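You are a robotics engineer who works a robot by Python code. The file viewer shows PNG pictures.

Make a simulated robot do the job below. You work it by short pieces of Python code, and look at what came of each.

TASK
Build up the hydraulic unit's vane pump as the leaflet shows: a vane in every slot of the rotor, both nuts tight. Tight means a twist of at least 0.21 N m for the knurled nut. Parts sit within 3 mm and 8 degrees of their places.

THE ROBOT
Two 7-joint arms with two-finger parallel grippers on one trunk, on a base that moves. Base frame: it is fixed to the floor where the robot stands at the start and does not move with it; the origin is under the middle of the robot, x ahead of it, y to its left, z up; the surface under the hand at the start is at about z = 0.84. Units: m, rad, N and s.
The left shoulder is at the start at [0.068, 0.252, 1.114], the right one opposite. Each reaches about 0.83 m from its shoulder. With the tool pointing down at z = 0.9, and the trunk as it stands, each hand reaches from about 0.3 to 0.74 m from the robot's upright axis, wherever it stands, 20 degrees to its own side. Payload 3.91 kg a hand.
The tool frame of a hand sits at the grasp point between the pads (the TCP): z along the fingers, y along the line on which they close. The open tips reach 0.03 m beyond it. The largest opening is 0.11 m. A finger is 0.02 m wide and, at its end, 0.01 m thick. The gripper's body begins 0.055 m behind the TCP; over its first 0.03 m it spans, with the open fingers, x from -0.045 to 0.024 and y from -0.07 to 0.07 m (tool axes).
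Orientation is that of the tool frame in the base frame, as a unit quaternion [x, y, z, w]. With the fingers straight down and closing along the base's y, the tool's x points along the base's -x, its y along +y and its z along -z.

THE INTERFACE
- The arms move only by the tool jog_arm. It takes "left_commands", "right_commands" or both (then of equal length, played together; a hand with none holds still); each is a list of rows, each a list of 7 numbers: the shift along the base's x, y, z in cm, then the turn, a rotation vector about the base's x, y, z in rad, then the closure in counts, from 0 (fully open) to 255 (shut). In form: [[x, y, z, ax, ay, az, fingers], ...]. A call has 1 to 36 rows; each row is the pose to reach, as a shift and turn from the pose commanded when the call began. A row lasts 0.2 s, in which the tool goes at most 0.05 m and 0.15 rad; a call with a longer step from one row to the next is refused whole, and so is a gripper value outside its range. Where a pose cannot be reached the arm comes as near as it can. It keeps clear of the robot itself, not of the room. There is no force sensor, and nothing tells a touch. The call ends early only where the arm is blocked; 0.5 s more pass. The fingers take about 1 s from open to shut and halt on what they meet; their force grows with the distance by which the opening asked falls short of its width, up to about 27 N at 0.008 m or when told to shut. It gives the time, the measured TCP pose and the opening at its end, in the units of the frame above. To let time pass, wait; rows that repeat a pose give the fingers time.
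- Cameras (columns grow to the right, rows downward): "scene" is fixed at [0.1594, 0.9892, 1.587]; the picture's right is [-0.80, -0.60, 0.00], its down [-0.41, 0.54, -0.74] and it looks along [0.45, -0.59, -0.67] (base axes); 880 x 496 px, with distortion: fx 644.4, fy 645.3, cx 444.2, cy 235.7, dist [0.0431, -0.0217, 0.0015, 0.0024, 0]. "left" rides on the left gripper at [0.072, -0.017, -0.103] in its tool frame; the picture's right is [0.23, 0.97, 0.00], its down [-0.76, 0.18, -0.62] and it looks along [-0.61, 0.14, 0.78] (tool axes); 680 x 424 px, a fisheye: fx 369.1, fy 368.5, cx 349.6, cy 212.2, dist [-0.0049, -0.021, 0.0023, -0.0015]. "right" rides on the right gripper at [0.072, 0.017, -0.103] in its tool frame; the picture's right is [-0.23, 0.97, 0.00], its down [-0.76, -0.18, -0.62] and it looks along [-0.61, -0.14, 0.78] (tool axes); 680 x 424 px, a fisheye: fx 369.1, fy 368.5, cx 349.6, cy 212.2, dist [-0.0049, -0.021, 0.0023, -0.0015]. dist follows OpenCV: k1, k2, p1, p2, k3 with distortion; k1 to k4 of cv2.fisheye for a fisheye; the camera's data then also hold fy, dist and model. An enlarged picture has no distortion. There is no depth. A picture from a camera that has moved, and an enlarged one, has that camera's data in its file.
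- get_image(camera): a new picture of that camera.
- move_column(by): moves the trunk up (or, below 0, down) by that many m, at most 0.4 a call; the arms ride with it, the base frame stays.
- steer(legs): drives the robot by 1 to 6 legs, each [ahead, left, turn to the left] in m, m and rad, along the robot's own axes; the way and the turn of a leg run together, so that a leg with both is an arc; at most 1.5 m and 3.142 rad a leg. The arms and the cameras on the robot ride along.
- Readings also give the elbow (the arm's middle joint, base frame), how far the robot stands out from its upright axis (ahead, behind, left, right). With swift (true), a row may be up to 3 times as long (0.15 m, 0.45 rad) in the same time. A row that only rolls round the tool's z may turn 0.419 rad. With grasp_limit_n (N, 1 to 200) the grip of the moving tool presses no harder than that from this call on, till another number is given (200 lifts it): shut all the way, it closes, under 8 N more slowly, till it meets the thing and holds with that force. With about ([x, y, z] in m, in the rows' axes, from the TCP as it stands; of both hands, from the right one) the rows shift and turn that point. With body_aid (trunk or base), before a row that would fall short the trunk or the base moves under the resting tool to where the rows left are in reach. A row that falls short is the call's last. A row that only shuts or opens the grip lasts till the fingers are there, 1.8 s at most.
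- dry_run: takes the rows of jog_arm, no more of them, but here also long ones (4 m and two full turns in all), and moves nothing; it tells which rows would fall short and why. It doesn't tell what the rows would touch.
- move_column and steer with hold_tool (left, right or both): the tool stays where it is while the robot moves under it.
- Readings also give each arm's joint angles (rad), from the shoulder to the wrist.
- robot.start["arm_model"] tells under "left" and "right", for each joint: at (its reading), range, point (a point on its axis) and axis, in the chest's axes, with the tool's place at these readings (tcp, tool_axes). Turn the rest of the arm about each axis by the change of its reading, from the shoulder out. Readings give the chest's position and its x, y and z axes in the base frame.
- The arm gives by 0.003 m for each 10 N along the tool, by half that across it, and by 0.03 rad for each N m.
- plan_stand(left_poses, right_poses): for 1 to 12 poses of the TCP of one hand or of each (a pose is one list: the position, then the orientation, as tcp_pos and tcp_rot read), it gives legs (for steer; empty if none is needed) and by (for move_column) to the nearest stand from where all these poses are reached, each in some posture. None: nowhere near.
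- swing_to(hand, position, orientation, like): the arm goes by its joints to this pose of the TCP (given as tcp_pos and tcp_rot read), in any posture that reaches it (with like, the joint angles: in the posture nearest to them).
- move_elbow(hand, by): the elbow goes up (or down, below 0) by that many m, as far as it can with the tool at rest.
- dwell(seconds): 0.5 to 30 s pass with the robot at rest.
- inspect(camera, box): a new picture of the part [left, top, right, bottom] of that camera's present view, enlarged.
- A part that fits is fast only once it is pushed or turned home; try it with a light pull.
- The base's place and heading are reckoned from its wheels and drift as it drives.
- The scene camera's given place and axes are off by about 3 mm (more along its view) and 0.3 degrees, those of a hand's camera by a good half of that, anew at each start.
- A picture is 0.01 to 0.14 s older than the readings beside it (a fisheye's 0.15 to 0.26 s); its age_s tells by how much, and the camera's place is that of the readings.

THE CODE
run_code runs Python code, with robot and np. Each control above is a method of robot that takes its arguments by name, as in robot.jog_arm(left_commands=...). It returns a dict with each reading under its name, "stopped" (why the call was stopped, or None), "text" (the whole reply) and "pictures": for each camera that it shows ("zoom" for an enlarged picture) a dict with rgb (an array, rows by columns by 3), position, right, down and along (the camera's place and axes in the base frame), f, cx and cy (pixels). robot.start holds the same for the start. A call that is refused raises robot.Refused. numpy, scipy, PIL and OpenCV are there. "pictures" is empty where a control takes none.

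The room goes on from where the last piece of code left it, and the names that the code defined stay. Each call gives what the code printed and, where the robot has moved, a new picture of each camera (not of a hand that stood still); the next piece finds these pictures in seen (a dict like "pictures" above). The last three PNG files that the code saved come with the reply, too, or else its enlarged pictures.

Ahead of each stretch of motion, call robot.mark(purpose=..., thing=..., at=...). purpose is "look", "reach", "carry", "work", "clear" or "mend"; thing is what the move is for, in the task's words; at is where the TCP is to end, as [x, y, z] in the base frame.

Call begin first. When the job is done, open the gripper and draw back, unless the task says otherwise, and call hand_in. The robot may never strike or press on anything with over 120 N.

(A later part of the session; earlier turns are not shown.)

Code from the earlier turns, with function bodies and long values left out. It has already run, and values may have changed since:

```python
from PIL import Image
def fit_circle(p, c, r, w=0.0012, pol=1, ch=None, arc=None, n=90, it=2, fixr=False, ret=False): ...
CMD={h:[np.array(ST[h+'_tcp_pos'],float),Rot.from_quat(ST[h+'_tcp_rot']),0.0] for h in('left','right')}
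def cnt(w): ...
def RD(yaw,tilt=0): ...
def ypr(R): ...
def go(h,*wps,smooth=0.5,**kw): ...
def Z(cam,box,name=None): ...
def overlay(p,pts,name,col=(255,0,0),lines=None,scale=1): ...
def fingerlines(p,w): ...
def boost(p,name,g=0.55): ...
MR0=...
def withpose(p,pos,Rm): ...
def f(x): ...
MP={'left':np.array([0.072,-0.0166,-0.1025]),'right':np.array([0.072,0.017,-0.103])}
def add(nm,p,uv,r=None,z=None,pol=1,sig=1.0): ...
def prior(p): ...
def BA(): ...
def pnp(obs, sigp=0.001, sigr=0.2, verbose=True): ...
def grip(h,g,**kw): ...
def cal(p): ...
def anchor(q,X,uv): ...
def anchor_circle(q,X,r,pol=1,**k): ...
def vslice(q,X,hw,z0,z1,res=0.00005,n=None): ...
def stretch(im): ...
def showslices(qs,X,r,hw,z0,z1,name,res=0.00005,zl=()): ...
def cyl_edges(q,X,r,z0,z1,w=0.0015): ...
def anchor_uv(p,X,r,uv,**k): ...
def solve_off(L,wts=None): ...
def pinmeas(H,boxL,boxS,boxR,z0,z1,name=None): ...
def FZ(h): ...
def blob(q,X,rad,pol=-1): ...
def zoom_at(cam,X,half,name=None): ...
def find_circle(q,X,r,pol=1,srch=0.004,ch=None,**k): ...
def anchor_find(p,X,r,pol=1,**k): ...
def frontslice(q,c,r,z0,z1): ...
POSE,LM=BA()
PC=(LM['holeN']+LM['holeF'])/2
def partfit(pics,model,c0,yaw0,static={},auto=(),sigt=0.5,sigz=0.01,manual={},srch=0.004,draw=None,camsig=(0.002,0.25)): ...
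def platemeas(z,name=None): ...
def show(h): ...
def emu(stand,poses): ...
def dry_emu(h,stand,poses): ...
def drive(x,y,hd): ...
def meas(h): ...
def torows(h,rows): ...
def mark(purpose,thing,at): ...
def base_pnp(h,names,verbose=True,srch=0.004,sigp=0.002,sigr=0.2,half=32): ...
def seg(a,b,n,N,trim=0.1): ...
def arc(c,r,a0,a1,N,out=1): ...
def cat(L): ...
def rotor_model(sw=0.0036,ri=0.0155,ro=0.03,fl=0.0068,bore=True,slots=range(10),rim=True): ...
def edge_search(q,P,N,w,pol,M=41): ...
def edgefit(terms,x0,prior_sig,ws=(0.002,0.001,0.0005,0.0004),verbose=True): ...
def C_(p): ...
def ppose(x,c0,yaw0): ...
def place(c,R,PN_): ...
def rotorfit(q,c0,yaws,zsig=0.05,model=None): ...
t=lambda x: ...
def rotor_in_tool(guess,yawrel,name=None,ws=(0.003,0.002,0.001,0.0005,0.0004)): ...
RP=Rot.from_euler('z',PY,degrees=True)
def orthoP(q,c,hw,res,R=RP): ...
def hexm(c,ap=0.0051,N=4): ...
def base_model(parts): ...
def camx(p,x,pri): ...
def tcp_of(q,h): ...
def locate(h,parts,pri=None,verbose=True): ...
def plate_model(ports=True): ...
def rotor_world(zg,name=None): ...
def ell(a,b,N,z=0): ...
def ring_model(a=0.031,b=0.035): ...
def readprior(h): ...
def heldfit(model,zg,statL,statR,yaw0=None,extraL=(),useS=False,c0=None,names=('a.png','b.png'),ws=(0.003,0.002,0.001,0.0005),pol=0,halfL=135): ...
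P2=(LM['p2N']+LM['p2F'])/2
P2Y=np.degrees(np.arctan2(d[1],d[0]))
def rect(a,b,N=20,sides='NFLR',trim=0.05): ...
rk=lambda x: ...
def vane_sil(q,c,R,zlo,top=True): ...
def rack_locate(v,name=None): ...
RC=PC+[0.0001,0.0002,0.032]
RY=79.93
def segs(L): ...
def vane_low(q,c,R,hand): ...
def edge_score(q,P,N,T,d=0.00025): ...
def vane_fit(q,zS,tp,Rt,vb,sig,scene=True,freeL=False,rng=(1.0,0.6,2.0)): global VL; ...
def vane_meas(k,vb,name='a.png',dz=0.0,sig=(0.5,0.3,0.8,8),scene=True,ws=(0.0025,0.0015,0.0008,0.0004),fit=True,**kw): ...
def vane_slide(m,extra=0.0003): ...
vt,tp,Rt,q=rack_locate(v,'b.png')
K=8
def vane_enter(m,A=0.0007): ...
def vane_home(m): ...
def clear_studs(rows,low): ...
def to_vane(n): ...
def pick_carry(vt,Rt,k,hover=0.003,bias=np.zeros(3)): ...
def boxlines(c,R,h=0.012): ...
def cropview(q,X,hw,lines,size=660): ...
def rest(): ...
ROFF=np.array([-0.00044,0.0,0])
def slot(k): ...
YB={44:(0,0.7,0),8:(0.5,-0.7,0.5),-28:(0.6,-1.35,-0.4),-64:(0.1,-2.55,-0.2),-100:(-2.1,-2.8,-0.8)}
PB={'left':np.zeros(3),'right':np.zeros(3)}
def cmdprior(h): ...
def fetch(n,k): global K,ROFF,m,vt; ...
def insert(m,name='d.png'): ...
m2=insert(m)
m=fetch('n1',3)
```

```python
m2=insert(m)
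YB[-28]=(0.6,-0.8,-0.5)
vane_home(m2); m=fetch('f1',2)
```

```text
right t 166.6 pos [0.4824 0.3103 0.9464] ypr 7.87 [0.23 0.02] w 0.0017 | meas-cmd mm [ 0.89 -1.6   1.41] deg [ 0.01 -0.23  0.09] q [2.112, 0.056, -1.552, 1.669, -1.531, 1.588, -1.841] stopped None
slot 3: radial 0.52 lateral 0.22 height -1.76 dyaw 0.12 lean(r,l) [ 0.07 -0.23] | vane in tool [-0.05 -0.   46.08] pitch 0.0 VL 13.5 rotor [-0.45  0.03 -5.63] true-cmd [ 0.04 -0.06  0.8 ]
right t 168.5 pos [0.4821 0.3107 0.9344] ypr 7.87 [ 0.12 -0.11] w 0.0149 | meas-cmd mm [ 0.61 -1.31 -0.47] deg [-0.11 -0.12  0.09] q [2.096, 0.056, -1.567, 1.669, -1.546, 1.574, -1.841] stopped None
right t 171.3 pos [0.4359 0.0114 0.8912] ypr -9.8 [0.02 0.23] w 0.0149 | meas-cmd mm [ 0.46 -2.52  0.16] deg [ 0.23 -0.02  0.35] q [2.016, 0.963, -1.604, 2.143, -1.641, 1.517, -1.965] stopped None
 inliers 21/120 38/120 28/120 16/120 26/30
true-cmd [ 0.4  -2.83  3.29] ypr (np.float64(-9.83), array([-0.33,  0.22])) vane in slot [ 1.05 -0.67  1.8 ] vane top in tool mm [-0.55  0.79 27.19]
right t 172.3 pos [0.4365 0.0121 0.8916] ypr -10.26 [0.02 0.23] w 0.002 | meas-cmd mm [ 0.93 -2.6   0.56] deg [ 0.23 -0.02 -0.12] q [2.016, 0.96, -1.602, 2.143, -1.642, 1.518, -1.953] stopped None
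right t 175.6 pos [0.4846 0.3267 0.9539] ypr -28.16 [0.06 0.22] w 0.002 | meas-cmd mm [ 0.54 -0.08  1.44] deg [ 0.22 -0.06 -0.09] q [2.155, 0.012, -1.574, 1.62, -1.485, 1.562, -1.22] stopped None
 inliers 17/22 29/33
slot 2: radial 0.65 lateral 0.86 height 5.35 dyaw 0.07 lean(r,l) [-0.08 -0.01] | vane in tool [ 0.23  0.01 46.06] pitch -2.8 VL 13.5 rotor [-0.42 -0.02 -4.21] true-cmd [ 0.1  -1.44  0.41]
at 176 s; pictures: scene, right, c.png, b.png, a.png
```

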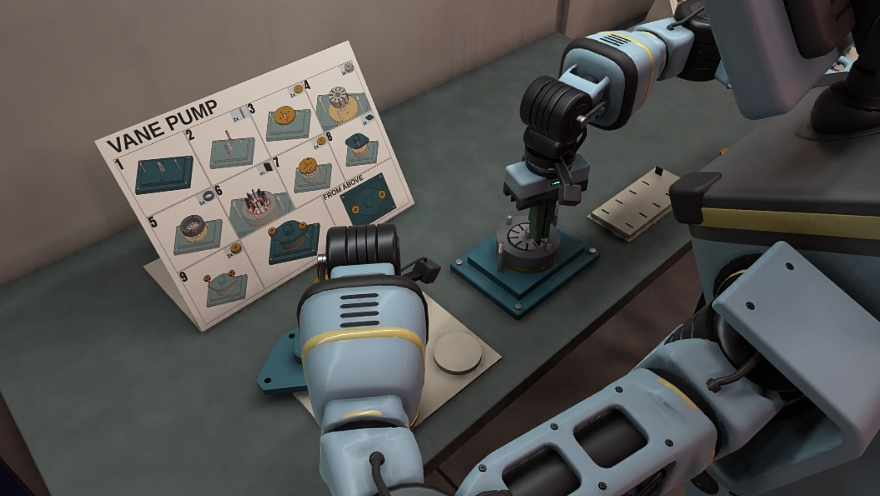

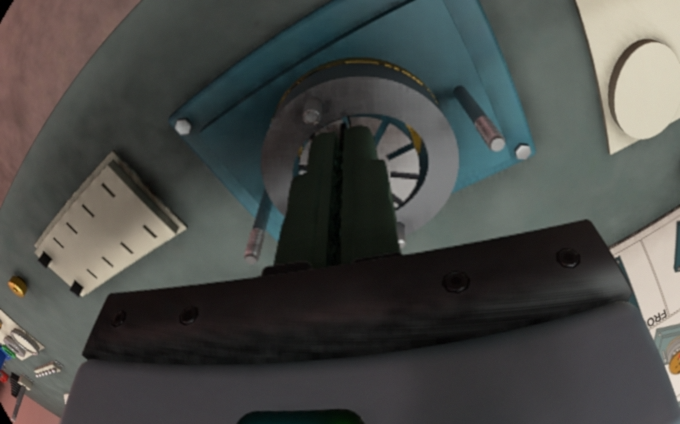

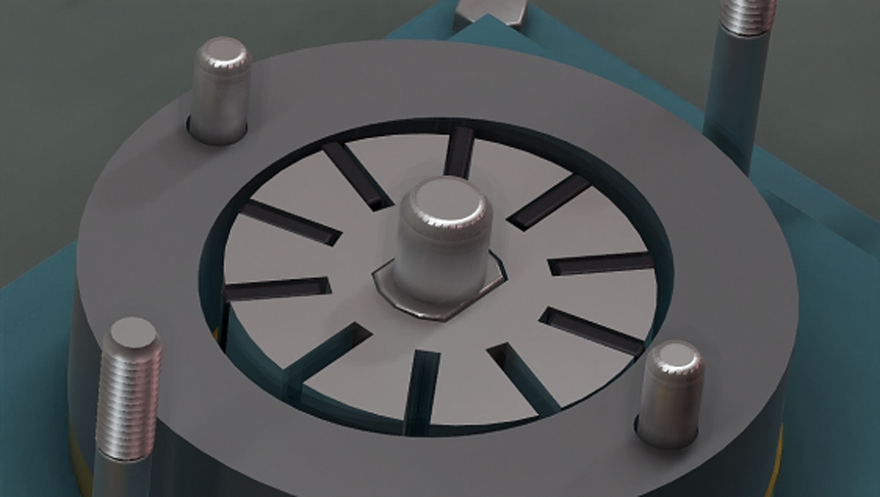

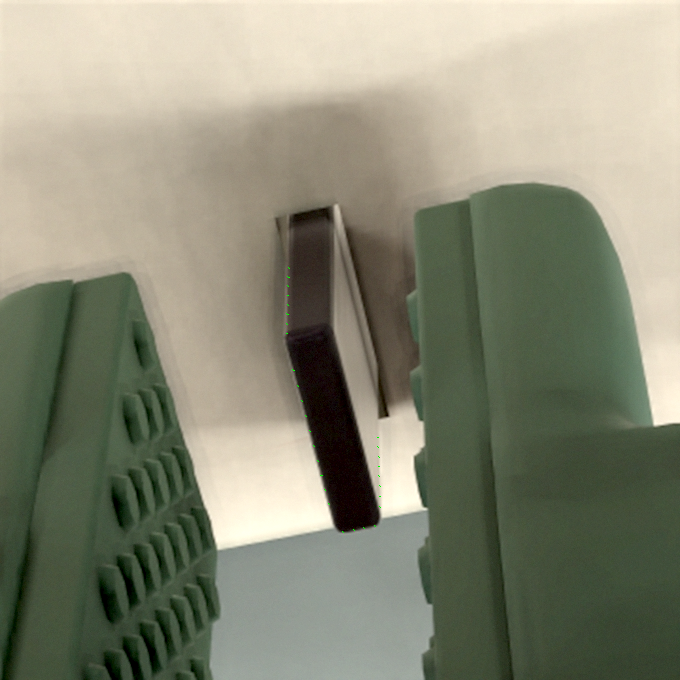

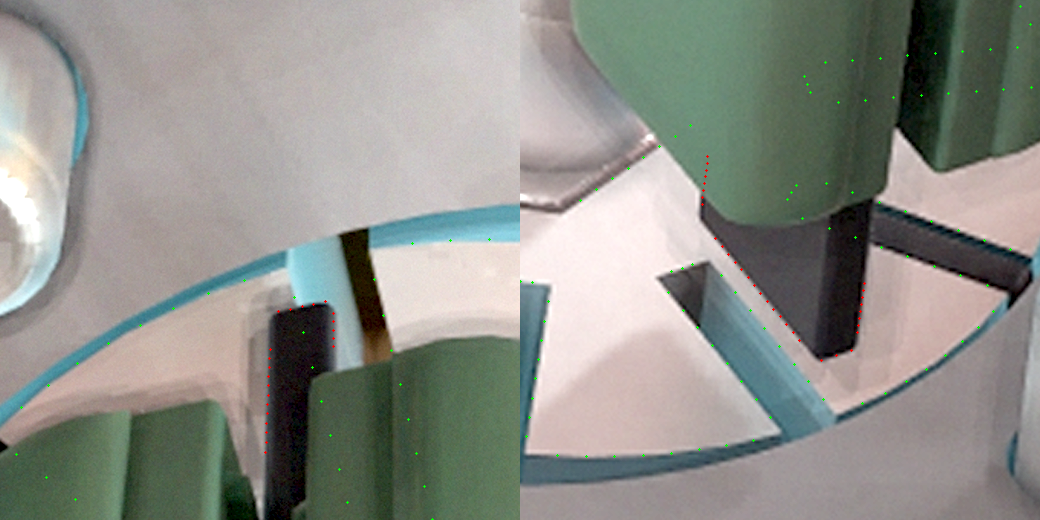

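```python
m2=insert(m)
BIASR=np.array([0.0,0.0016,-0.0006])
vane_home(m2); m=fetch('f0',1)
```

```text
right t 177.6 pos [0.4855 0.3265 0.9454] ypr -28.16 [0.17 0.19] w 0.002 | meas-cmd mm [ 0.4  -0.81  1.49] deg [ 0.19 -0.17 -0.03] q [2.142, 0.01, -1.587, 1.616, -1.501, 1.55, -1.223] stopped None
slot 2: radial -0.11 lateral -0.39 height -4.02 dyaw 0.04 lean(r,l) [-0.21 -0.12] | vane in tool [ 0.23  0.01 46.06] pitch 0.0 VL 13.5 rotor [-0.43 -0.06 -3.49] true-cmd [ 0.32 -1.19 -0.41]
right t 178.7 pos [0.4859 0.3262 0.9359] ypr -28.16 [0.03 0.11] w 0.013 | meas-cmd mm [ 0.9  -0.94 -0.17] deg [ 0.11 -0.03 -0.03] q [2.129, 0.009, -1.597, 1.616, -1.513, 1.539, -1.223] stopped None
right t 181.9 pos [ 0.4289 -0.0276  0.8911] ypr -10.15 [-0.22  0.13] w 0.0149 | meas-cmd mm [ 0.44 -2.91  0.06] deg [ 0.13  0.22 -0.  ] q [1.998, 1.07, -1.59, 2.14, -1.641, 1.522, -2.066] stopped None
 inliers 19/120 35/120 27/120 13/120 27/30
true-cmd [-0.5  -0.36  2.4 ] ypr (np.float64(-10.32), array([-0.15, -0.21])) vane in slot [ 0.53  0.78 -2.19] vane top in tool mm [-1.29 -0.25 26.3 ]
right t 182.5 pos [ 0.4293 -0.027   0.8909] ypr -10.15 [-0.22  0.13] w 0.0023 | meas-cmd mm [ 0.85 -2.31 -0.14] deg [ 0.13  0.22 -0.  ] q [1.998, 1.066, -1.59, 2.138, -1.641, 1.522, -2.066] stopped None
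right t 186.0 pos [0.4952 0.3381 0.9526] ypr -63.78 [-0.16 -0.04] w 0.0018 | meas-cmd mm [ 0.9  -1.46  0.44] deg [-0.04  0.16  0.29] q [2.187, -0.037, -1.6, 1.539, -1.457, 1.543, -0.63] stopped None
 inliers 17/22 19/33
slot 1: radial 0.71 lateral 0.45 height 4.26 dyaw 0.28 lean(r,l) [ 0.14 -0.19] | vane in tool [-0.36 -0.03 46.35] pitch -2.8 VL 13.5 rotor [-0.41 -0.05 -3.32] true-cmd [-0.17 -2.42 -0.09]
at 187 s; pictures: scene, right, c.png, b.png, a.png
```

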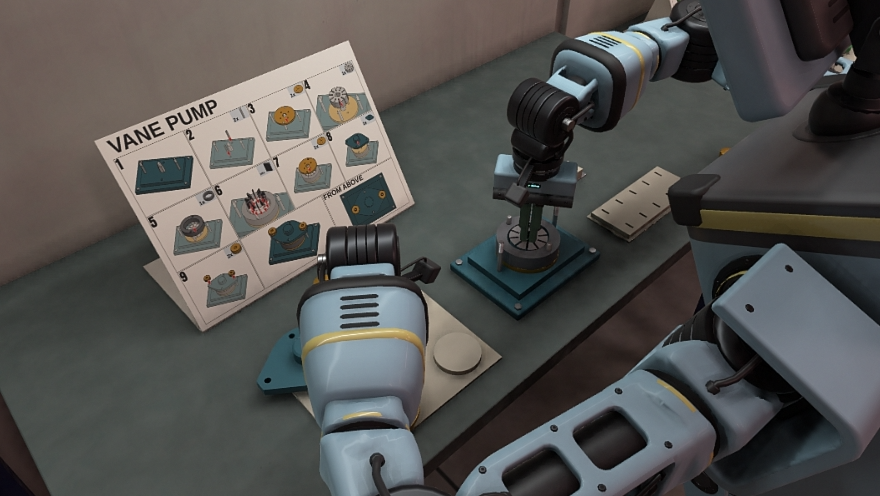

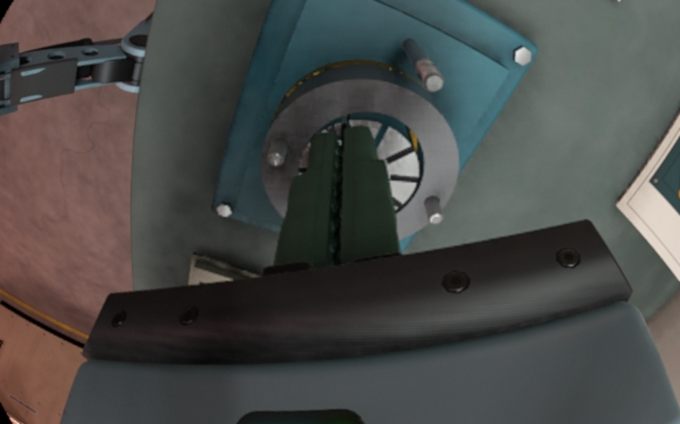

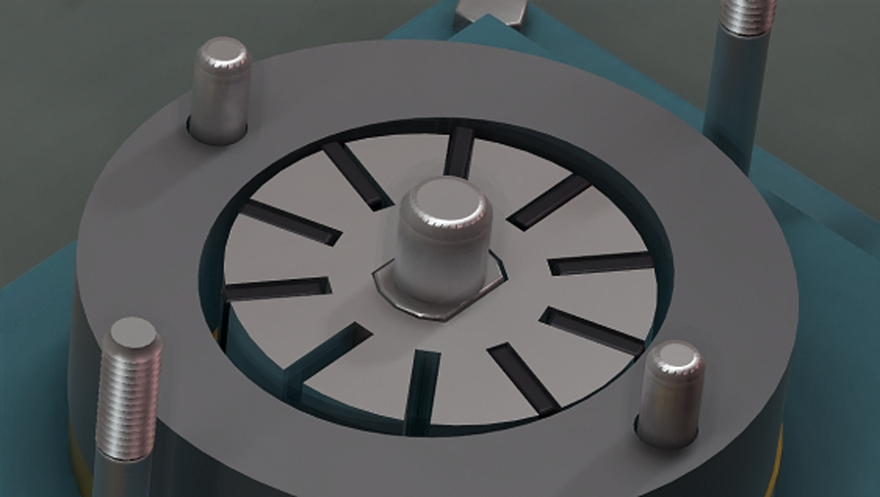

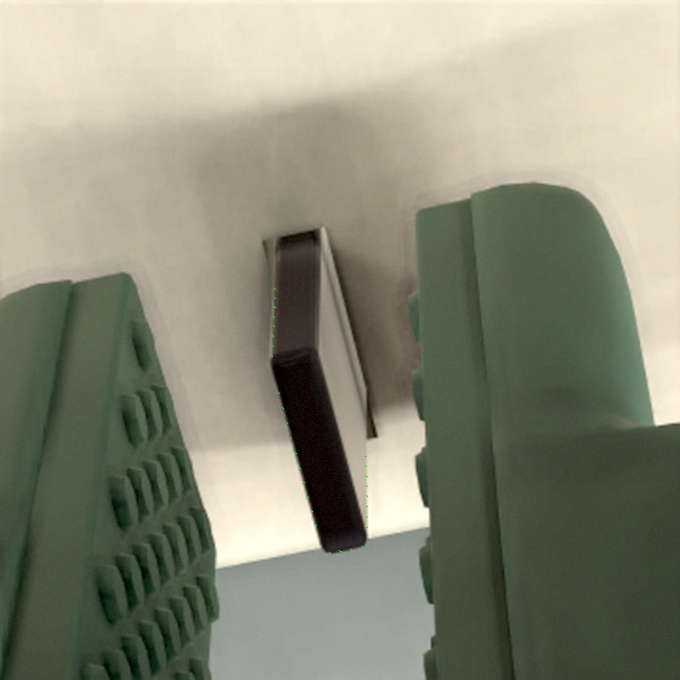

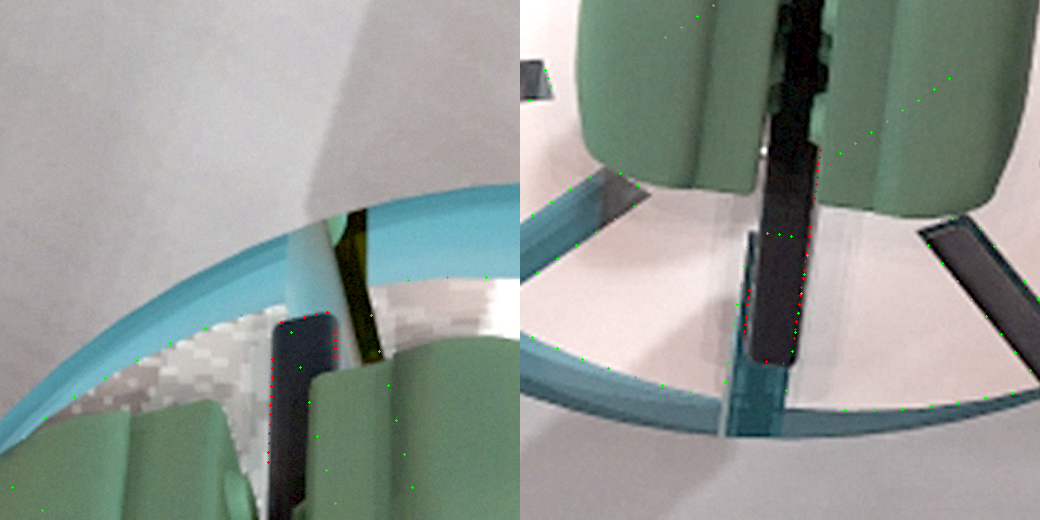

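```python
m2=insert(m)
vane_home(m2); m=fetch('n0',0)
```

```text
right t 188.0 pos [0.4961 0.3373 0.9452] ypr -64.39 [ 0.13 -0.22] w 0.0018 | meas-cmd mm [ 0.99 -1.86  0.49] deg [-0.22 -0.13 -0.09] q [2.175, -0.035, -1.611, 1.543, -1.471, 1.531, -0.621] stopped None
slot 1: radial -0.23 lateral -0.37 height -2.58 dyaw -0.24 lean(r,l) [-0.04 -0.22] | vane in tool [-0.36 -0.03 46.35] pitch 0.0 VL 13.5 rotor [-0.4  -0.04 -3.73] true-cmd [ 0.22 -2.49  0.53]
right t 189.9 pos [0.4956 0.3374 0.9335] ypr -64.39 [ 0.04 -0.16] w 0.0149 | meas-cmd mm [ 0.66 -1.67 -1.63] deg [-0.16 -0.04 -0.09] q [2.161, -0.037, -1.625, 1.543, -1.484, 1.518, -0.62] stopped None
right t 193.3 pos [ 0.3804 -0.0183  0.8904] ypr -10.38 [0.02 0.23] w 0.0149 | meas-cmd mm [ 0.61 -2.39 -0.64] deg [ 0.23 -0.02 -0.23] q [1.993, 1.157, -1.614, 2.32, -1.669, 1.504, -1.972] stopped None
 inliers 12/120 32/120 40/120 35/120 11/120 27/30
true-cmd [ 0.42 -0.51  0.16] ypr (np.float64(-10.3), array([ 0.01, -0.01])) vane in slot [ 0.28  0.83 -1.85] vane top in tool mm [-0.05 -0.32 24.06]
right t 194.3 pos [ 0.3805 -0.0183  0.8904] ypr -10.38 [0.02 0.23] w 0.002 | meas-cmd mm [ 0.71 -2.39 -0.64] deg [ 0.23 -0.02 -0.23] q [1.993, 1.157, -1.614, 2.32, -1.669, 1.504, -1.972] stopped None
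right t 198.4 pos [0.5129 0.338  0.954 ] ypr -99.61 [-0.16  0.01] w 0.002 | meas-cmd mm [ 1.58 -2.63  1.24] deg [0.01 0.16 0.46] q [2.204, -0.054, -1.628, 1.463, -1.431, 1.52, -0.068] stopped None
 inliers 15/22 27/33
slot 0: radial -0.93 lateral -0.57 height 4.53 dyaw 0.44 lean(r,l) [-0.23 -0.38] | vane in tool [-0.36 -0.1  46.33] pitch 1.1 VL 13.5 rotor [-0.42 -0.11 -4.68] true-cmd [-1.09 -3.3  -0.44]
at 199 s; pictures: scene, right, c.png, b.png, a.png
```

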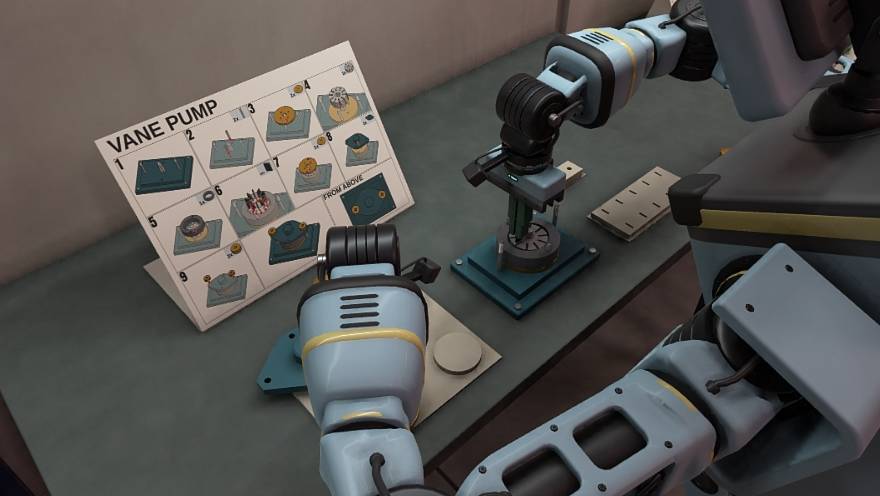

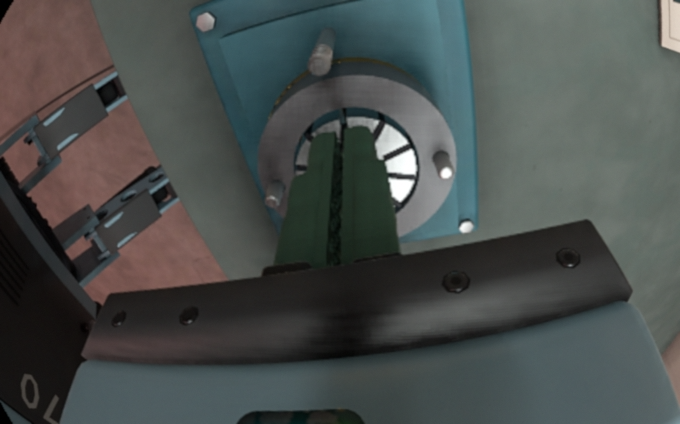

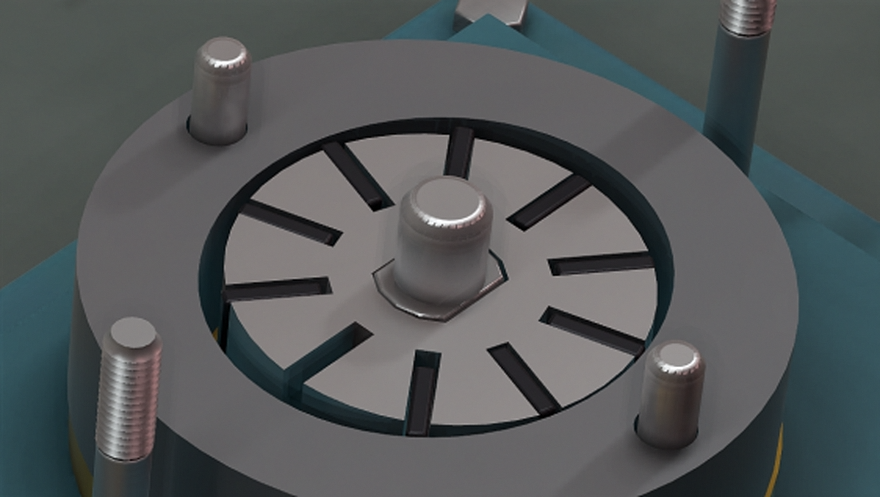

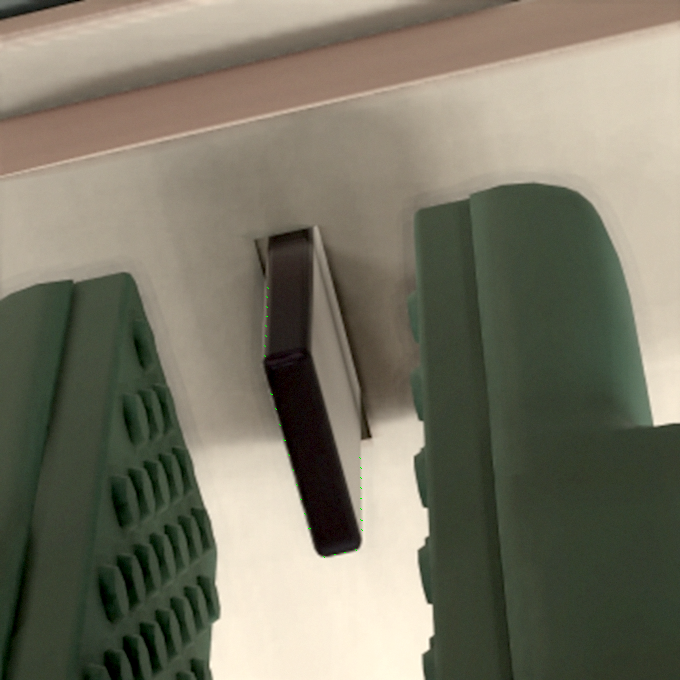

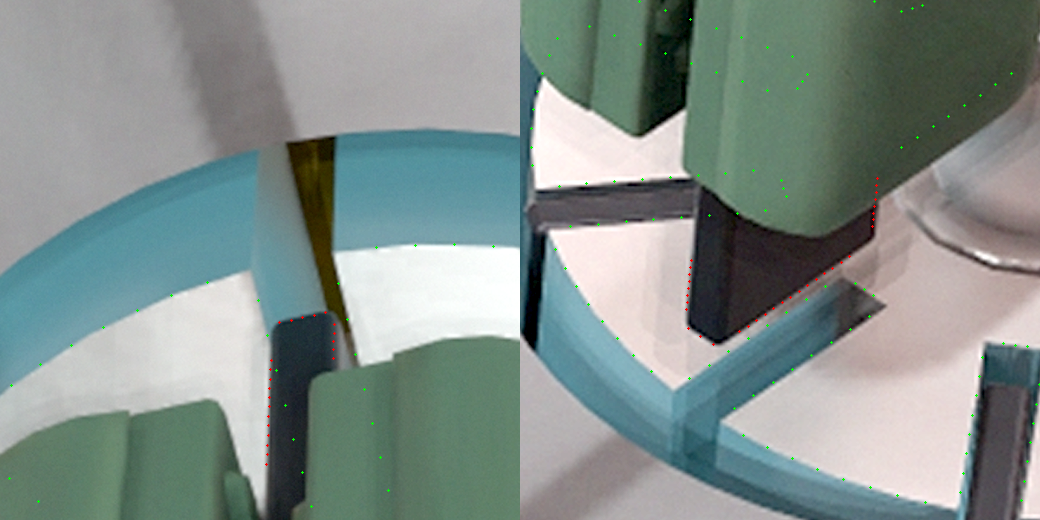

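```python
m2=insert(m)
vane_home(m2)
mark('clear','vane',[0.41,0.07,1.05])
p=CMD['right'][0]
r=go('right',dict(p=[p[0],p[1],0.985],v=0.14),dict(p=[0.41,0.07,1.05],R=RD(28),g=cnt(0.05),v=0.22,w=0.7),smooth=0.4)
hs=C_(zoom_at('scene',RC+[0,0,0.005],22,'a.png')); rest(); hr=C_(zoom_at('right',RC,45,'b.png'))
```

```text
right t 200.4 pos [0.5129 0.3402 0.9446] ypr -100.26 [-0.15  0.18] w 0.002 | meas-cmd mm [ 2.08 -1.47 -0.43] deg [0.18 0.15 0.17] q [2.194, -0.058, -1.637, 1.466, -1.442, 1.51, -0.054] stopped None
slot 0: radial 0.07 lateral 0.34 height -1.91 dyaw -0.43 lean(r,l) [-0.21 -0.24] | vane in tool [-0.36 -0.1  46.33] pitch 0.0 VL 13.5 rotor [-0.64 -0.05  2.33] true-cmd [-1.82 -3.12  0.85]
right t 202.3 pos [0.5115 0.3406 0.9361] ypr -100.26 [-0.15  0.18] w 0.015 | meas-cmd mm [ 0.51 -1.03  1.29] deg [0.18 0.15 0.17] q [2.176, -0.058, -1.649, 1.468, -1.456, 1.496, -0.052] stopped None
right t 206.8 pos [0.4121 0.0685 1.051 ] ypr 28.21 [-0.03  0.11] w 0.0496 | meas-cmd mm [ 2.09 -1.49  1.  ] deg [0.11 0.03 0.21] q [2.22, 0.805, -1.319, 2.164, -1.274, 1.805, -2.403] stopped None
at 207 s; pictures: scene, right, d.png, a.png, b.png
```

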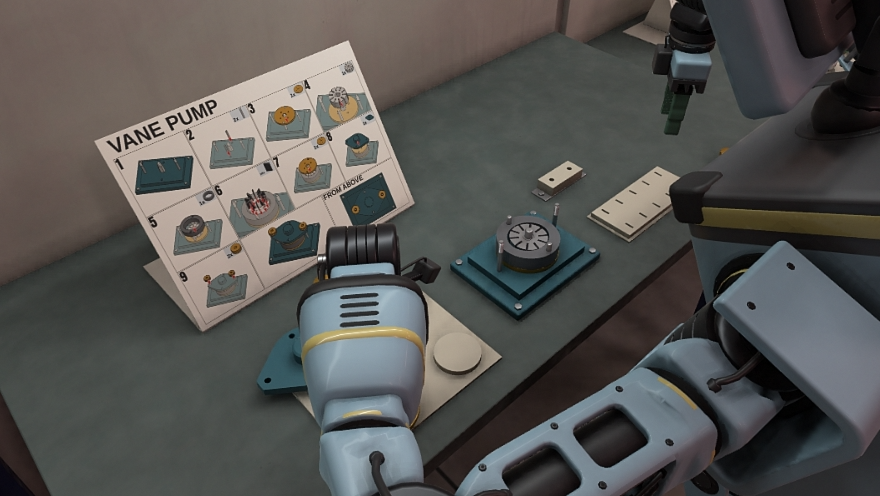

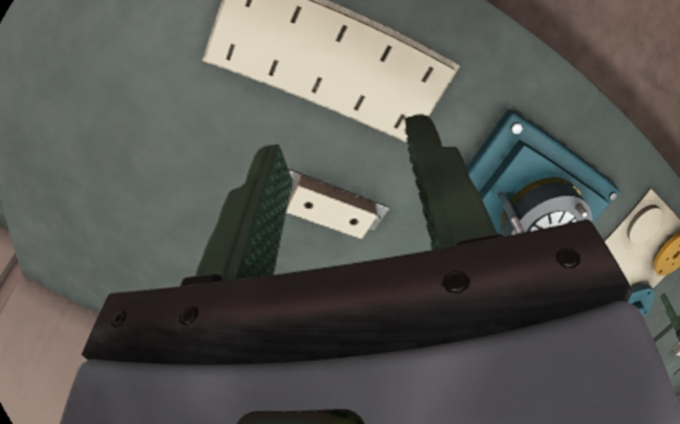

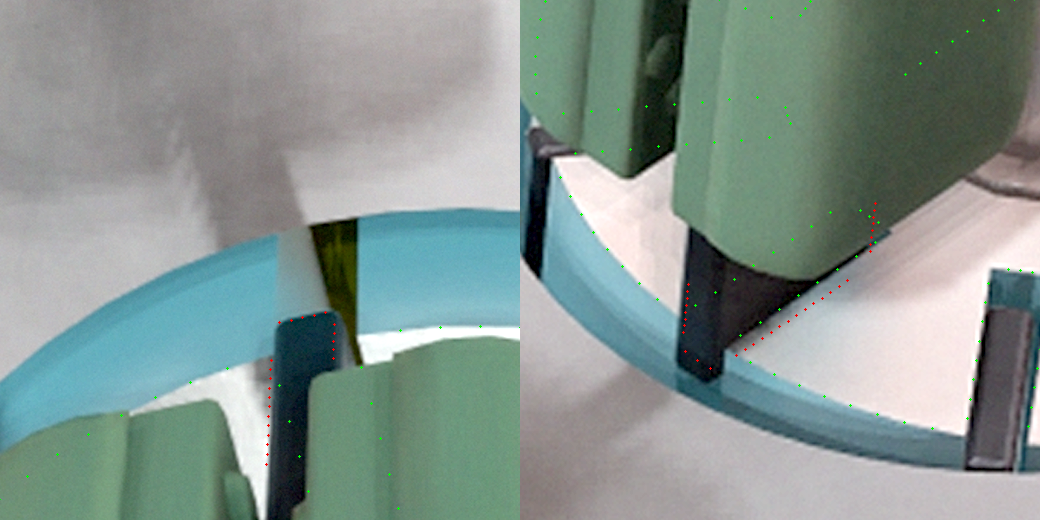

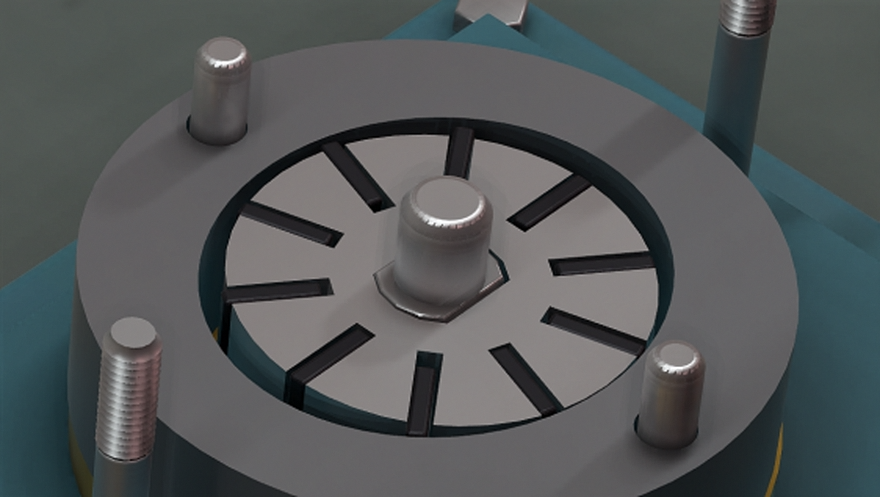

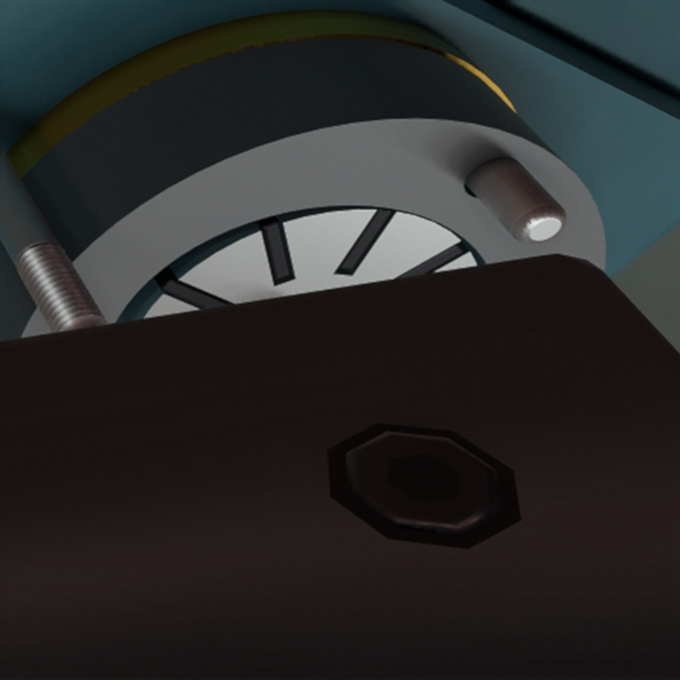

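```python
q=cal(hs); cR,yR=rotorfit(q,RC+ROFF,[RY]); print(np.round((cR-PC)*1e3,2),yR)
Image.fromarray(stretch(orthoP(q,cR-[0,0,0.001],0.038,0.0001))).save('a.png')
for s in(1,-1):
    X=PC+RP.apply([s*0.042,0,0.0455]); q=cal(zoom_at('scene',X-[0,0,0.005],14)); print(s,np.round((find_circle(q,X,0.0029,-1,srch=0.002)[0]-X)*1e3,2))
print('ring',np.round((fit_circle(cal(zoom_at('scene',RC,30)),RC,0.05,pol=0)[0]-PC)*1e3,2))
def part_in_tool(h,model,c0,yaw0,half=135,name=None,pol=0,ws=(0.003,0.002,0.001,0.0005),extra=[]):
    pri=cmdprior(h); z=C_(zoom_at(h,c0,half)); q=camx(z,[0]*6,pri); tp,Rt=tcp_of(q,h)
    t=lambda x:(q,*place(*ppose(x,c0,yaw0),model),pol)
    x=edgefit([t],[0]*6,[4,4,4,6,6,60],ws=ws); c,R=ppose(x,c0,yaw0); rt=Rt.inv().apply(c-tp); Rrel=Rt.inv()*R
    if name: qq=dict(q); qq['rgb']=stretch(q['rgb']); overlay(qq,None,name,lines=[[p_,p_+1e-4] for p_ in t(x)[1]])
    yr=yaw0+np.degrees(x[5]*1e-3)-ypr(Rt)[0]
    print('part in tool mm',np.round(rt*1e3,2),'yawrel',round(yr,2),'axis (deg)',np.round(np.degrees(Rrel.apply([0,0,1])[:2]),2)); return rt,Rrel,yr
PLM2=cat([plate_model(),arc([0,0,0],0.0095,0,345,24,-1),arc([0.042,0,0],0.00435,0,345,24,-1),arc([-0.042,0,0],0.00435,0,345,24,-1)])
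rt,Rrel,yr=part_in_tool('left',PLM2,P2,P2Y,half=100,name='b.png')
```

```text
inliers 277/286
[-0.57  0.21 32.  ] 80.14192491179266
1 [ 0.56 -0.89  0.  ]
-1 [0.54 0.64 0.  ]
ring [ 0.41 -0.21 32.  ]
 inliers 210/210
part in tool mm [ 0.52 -0.18 73.82] yawrel -78.13 axis (deg) [-0.1  -0.08]
at 207 s; pictures: a.png, b.png
```

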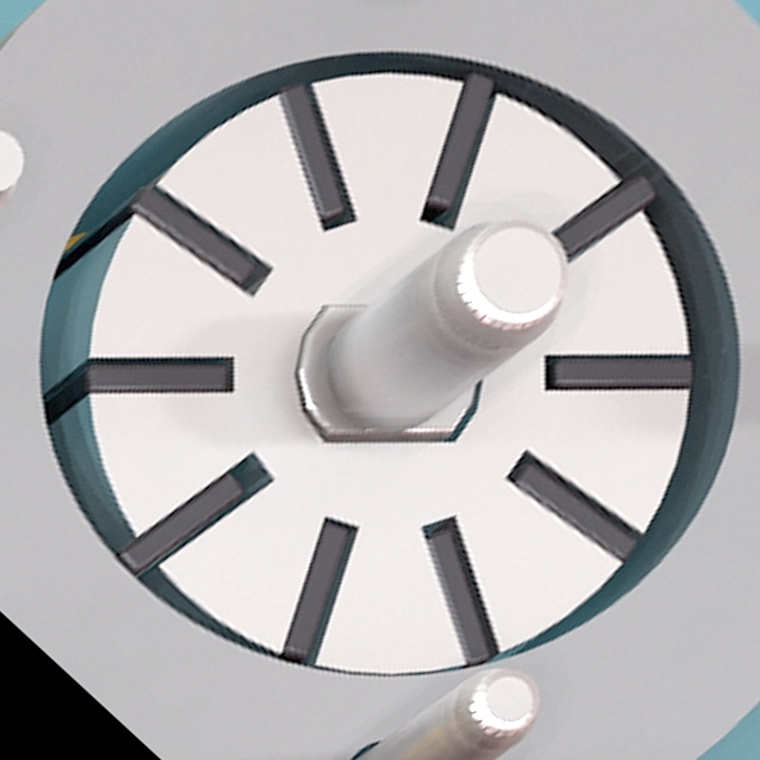

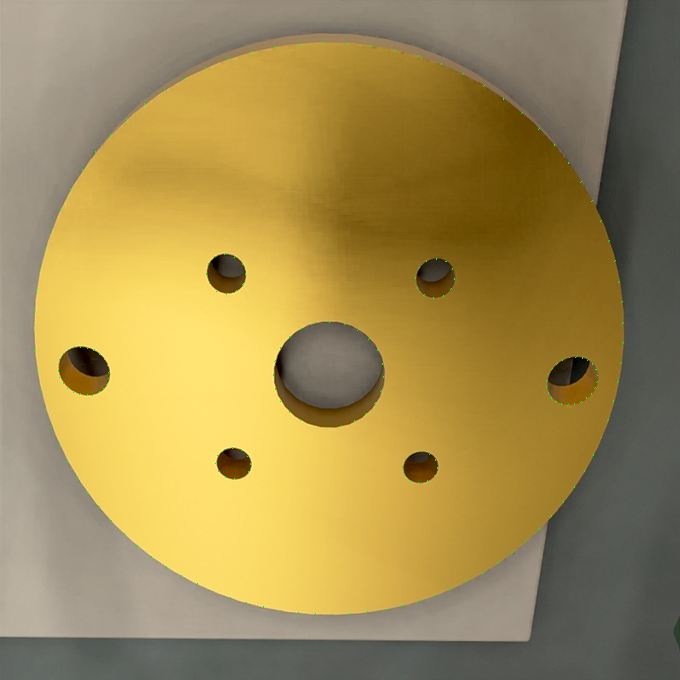

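```python
import inspect as _i
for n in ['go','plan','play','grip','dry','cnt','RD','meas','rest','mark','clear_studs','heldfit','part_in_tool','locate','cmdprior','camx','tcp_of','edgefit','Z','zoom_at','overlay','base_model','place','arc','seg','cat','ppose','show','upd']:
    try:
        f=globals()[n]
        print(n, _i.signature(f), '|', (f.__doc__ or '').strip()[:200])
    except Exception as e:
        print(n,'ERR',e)
print(CMD)
print(rt,yr,Rrel.as_rotvec() if hasattr(Rrel,'as_rotvec') else Rrel)
print({k:np.round(v,4) for k,v in LM.items()})
print(PB)
```

```text
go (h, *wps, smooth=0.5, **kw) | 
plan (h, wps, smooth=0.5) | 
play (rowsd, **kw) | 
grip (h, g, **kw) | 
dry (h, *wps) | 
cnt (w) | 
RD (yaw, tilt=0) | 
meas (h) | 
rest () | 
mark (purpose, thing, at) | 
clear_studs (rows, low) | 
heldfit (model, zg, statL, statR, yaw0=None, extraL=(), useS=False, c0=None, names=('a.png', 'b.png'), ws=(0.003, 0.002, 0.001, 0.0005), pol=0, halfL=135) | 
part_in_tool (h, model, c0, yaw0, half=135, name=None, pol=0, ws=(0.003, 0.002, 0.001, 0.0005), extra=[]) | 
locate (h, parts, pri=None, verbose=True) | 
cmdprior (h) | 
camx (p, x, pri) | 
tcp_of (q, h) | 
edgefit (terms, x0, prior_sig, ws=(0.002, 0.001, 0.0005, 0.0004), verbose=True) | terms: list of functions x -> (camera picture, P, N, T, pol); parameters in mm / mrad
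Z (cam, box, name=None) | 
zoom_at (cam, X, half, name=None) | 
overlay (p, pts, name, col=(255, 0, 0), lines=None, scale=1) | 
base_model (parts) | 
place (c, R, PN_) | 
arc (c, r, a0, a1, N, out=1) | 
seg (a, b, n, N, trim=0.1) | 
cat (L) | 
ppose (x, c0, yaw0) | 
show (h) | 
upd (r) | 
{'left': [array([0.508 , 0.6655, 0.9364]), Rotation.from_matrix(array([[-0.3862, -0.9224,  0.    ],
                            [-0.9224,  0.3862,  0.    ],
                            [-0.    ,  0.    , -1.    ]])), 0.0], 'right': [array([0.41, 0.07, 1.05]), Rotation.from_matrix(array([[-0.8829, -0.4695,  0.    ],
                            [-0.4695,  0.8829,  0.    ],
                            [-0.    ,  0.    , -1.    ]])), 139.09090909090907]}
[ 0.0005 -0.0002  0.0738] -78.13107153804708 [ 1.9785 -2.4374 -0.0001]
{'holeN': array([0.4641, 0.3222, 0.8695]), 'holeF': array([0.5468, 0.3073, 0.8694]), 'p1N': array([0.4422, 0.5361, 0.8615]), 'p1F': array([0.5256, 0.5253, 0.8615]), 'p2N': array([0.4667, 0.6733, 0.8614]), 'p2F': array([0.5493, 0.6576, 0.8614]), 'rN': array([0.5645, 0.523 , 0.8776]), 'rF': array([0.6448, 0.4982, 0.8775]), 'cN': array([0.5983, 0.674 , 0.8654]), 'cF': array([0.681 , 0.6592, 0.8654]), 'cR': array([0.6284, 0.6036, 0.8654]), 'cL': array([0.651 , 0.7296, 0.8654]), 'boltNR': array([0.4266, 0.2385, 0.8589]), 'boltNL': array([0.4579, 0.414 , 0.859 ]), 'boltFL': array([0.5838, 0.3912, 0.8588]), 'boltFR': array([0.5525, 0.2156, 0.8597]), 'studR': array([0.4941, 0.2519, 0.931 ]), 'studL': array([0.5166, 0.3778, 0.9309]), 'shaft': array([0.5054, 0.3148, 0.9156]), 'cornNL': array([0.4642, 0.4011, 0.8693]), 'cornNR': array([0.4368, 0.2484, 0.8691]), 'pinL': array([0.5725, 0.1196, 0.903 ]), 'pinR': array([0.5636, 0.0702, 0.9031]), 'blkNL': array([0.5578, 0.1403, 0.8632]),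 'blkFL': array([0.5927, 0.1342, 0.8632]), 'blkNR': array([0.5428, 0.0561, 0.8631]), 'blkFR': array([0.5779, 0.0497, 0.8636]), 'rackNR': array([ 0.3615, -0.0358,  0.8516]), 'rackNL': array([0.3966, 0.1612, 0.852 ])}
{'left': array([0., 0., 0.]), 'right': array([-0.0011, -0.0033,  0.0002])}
at 207 s; pictures: none, as the robot has not moved
```

```python
import dis
from PIL import Image
for c in ['scene','left','right']:
    r=robot.get_image(camera=c)
    Image.fromarray(r['pictures'][c]['rgb']).save(f'{c}.png')
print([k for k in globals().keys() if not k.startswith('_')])
```

```text
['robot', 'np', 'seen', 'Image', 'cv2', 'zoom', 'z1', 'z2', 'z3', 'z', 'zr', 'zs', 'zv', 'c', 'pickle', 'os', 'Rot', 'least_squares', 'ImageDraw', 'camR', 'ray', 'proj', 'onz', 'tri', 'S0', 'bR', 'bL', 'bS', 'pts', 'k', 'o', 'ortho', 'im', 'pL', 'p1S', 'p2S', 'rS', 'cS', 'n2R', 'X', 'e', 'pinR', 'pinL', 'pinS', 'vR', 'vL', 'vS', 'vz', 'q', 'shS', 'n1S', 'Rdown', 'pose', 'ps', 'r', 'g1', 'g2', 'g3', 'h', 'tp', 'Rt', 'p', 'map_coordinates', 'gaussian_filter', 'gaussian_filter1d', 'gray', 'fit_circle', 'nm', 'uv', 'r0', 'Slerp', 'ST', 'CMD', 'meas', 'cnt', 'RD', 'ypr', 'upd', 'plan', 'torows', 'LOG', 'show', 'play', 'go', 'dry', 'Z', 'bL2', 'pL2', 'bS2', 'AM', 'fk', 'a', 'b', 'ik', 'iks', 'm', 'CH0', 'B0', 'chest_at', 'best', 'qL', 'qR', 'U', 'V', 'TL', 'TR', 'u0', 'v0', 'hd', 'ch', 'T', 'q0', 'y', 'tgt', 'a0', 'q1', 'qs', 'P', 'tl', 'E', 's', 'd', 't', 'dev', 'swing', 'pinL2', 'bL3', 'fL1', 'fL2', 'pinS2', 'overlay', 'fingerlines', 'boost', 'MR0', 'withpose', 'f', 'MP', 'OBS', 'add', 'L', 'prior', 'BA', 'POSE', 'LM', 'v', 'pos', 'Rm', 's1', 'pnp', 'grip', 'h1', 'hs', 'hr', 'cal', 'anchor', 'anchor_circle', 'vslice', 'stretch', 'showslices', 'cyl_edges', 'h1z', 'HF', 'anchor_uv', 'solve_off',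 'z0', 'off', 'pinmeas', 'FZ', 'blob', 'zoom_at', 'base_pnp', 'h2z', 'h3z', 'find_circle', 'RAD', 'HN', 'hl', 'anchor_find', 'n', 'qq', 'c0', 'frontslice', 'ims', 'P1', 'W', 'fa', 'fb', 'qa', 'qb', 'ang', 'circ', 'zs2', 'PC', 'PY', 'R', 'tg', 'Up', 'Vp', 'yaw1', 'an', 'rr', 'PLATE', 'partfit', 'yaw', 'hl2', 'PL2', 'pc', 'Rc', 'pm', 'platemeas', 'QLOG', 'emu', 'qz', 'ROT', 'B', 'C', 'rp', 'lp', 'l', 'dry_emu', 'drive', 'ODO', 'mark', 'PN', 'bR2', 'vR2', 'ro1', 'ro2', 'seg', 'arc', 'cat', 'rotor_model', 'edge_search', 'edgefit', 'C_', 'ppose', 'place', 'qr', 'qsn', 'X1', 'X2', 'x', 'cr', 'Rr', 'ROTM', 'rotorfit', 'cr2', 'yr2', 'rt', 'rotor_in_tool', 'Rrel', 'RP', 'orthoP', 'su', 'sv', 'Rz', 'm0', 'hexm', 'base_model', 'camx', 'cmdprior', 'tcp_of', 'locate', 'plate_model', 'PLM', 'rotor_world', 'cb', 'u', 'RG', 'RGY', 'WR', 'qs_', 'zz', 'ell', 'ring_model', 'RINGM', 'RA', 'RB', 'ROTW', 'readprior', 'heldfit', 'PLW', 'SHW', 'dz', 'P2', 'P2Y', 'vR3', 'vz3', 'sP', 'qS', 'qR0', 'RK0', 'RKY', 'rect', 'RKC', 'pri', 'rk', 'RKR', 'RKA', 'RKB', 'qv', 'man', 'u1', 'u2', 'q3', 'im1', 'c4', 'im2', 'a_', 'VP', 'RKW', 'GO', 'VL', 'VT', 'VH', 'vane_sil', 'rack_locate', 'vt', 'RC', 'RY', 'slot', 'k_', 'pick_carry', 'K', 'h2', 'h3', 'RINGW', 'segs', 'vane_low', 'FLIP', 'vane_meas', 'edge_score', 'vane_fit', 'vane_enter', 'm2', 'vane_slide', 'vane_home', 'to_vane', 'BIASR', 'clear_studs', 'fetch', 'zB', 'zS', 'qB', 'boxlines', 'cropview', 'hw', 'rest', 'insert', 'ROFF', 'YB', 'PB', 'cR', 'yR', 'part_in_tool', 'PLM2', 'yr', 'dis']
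at 207 s; pictures: scene.png, left.png, right.png
```

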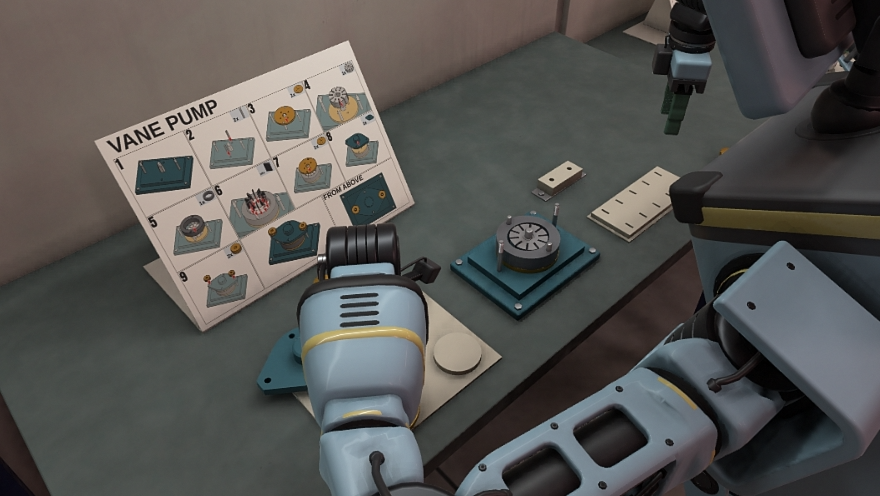

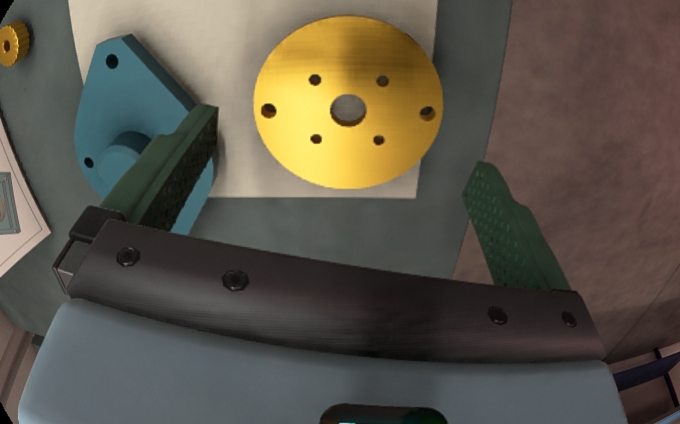

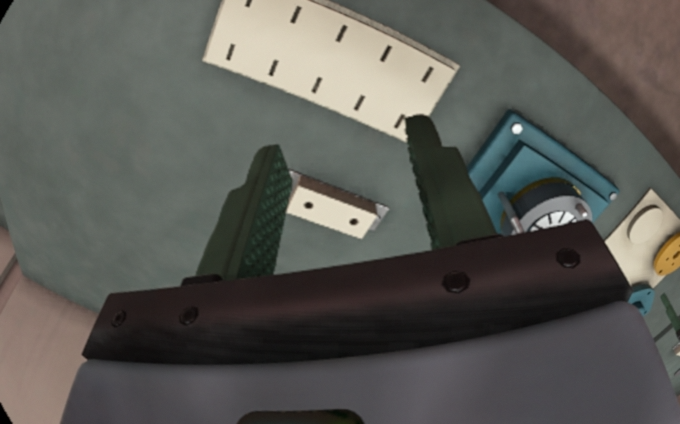

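```python
Z('scene',[270,110,410,270],'a.png')
Z('scene',[180,200,340,320],'b.png')
Z('scene',[470,190,590,290],'c.png')
```

```text
at 207 s; pictures: a.png, b.png, c.png
```

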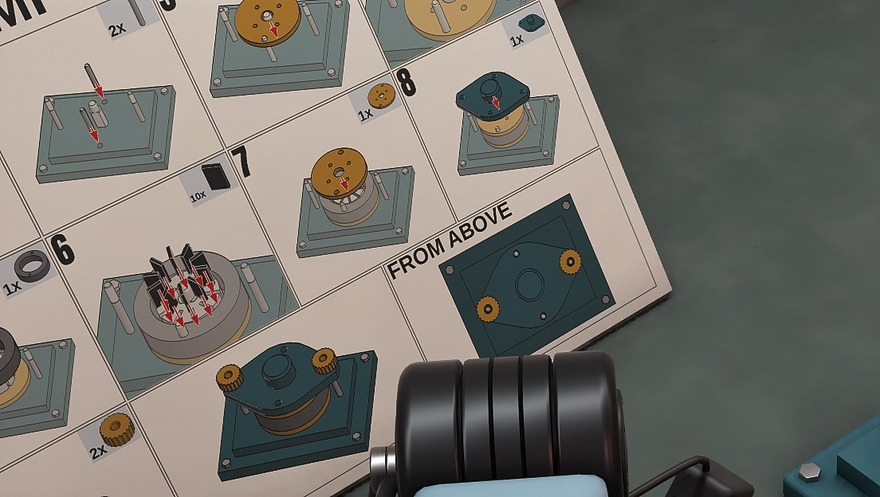

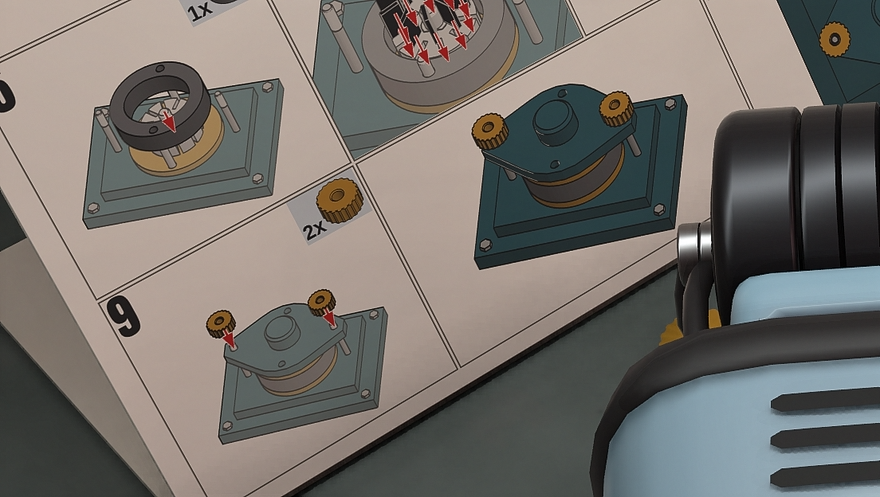

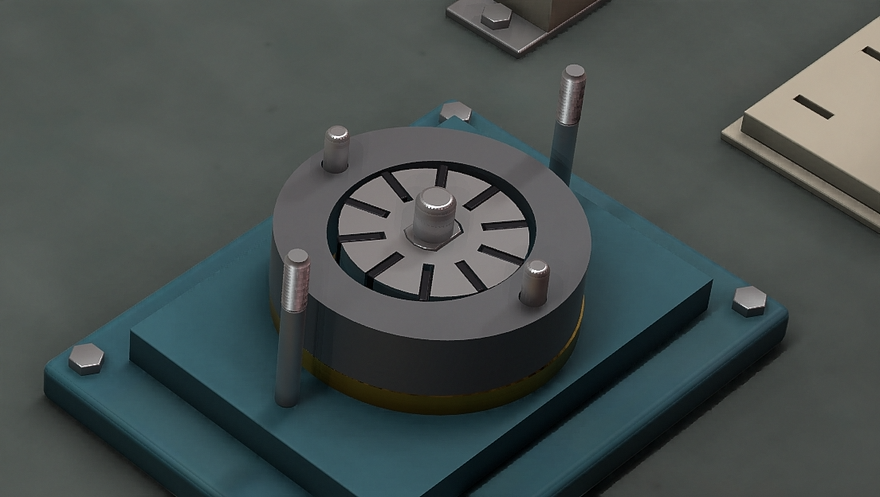

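```python
p=CMD['left'][0].copy(); Rl=CMD['left'][1]
d=Rl.apply([rt[0],rt[1],0])
tg=p+np.array([d[0],d[1],-0.0483])
mark('reach','second plate',tg)
go('left',dict(p=tg,v=0.08))
rest()
res=part_in_tool('left',PLM2,np.array([*P2[:2],P2[2]]),P2Y,name='a.png')
print(res)
show('left')
```

```text
left t 208.9 pos [0.5088 0.6646 0.8886] ypr 67.39 [ 0.06 -0.1 ] w 0.1098 | meas-cmd mm [ 0.86 -0.27  0.51] deg [-0.1  -0.06  0.1 ] q [2.285, 1.494, -1.918, 2.145, 1.513, -1.449, 2.004] stopped None
 inliers 208/210
part in tool mm [-0.38 -0.5  26.28] yawrel -78.17 axis (deg) [-0.11 -0.03]
(array([-0.0004, -0.0005,  0.0263]), Rotation.from_matrix(array([[-0.205 , -0.9788, -0.0018],
                            [-0.9788,  0.205 , -0.0005],
                            [ 0.0008,  0.0017, -1.    ]])), np.float64(-78.16549314658383))
left t 209.4 pos [0.5089 0.6645 0.8886] ypr 67.39 [ 0.06 -0.1 ] w 0.1098 | meas-cmd mm [ 0.96 -0.37  0.51] deg [-0.1  -0.06  0.1 ] q [2.285, 1.494, -1.918, 2.145, 1.513, -1.449, 2.004] stopped None
at 209 s; pictures: scene, left, a.png
```

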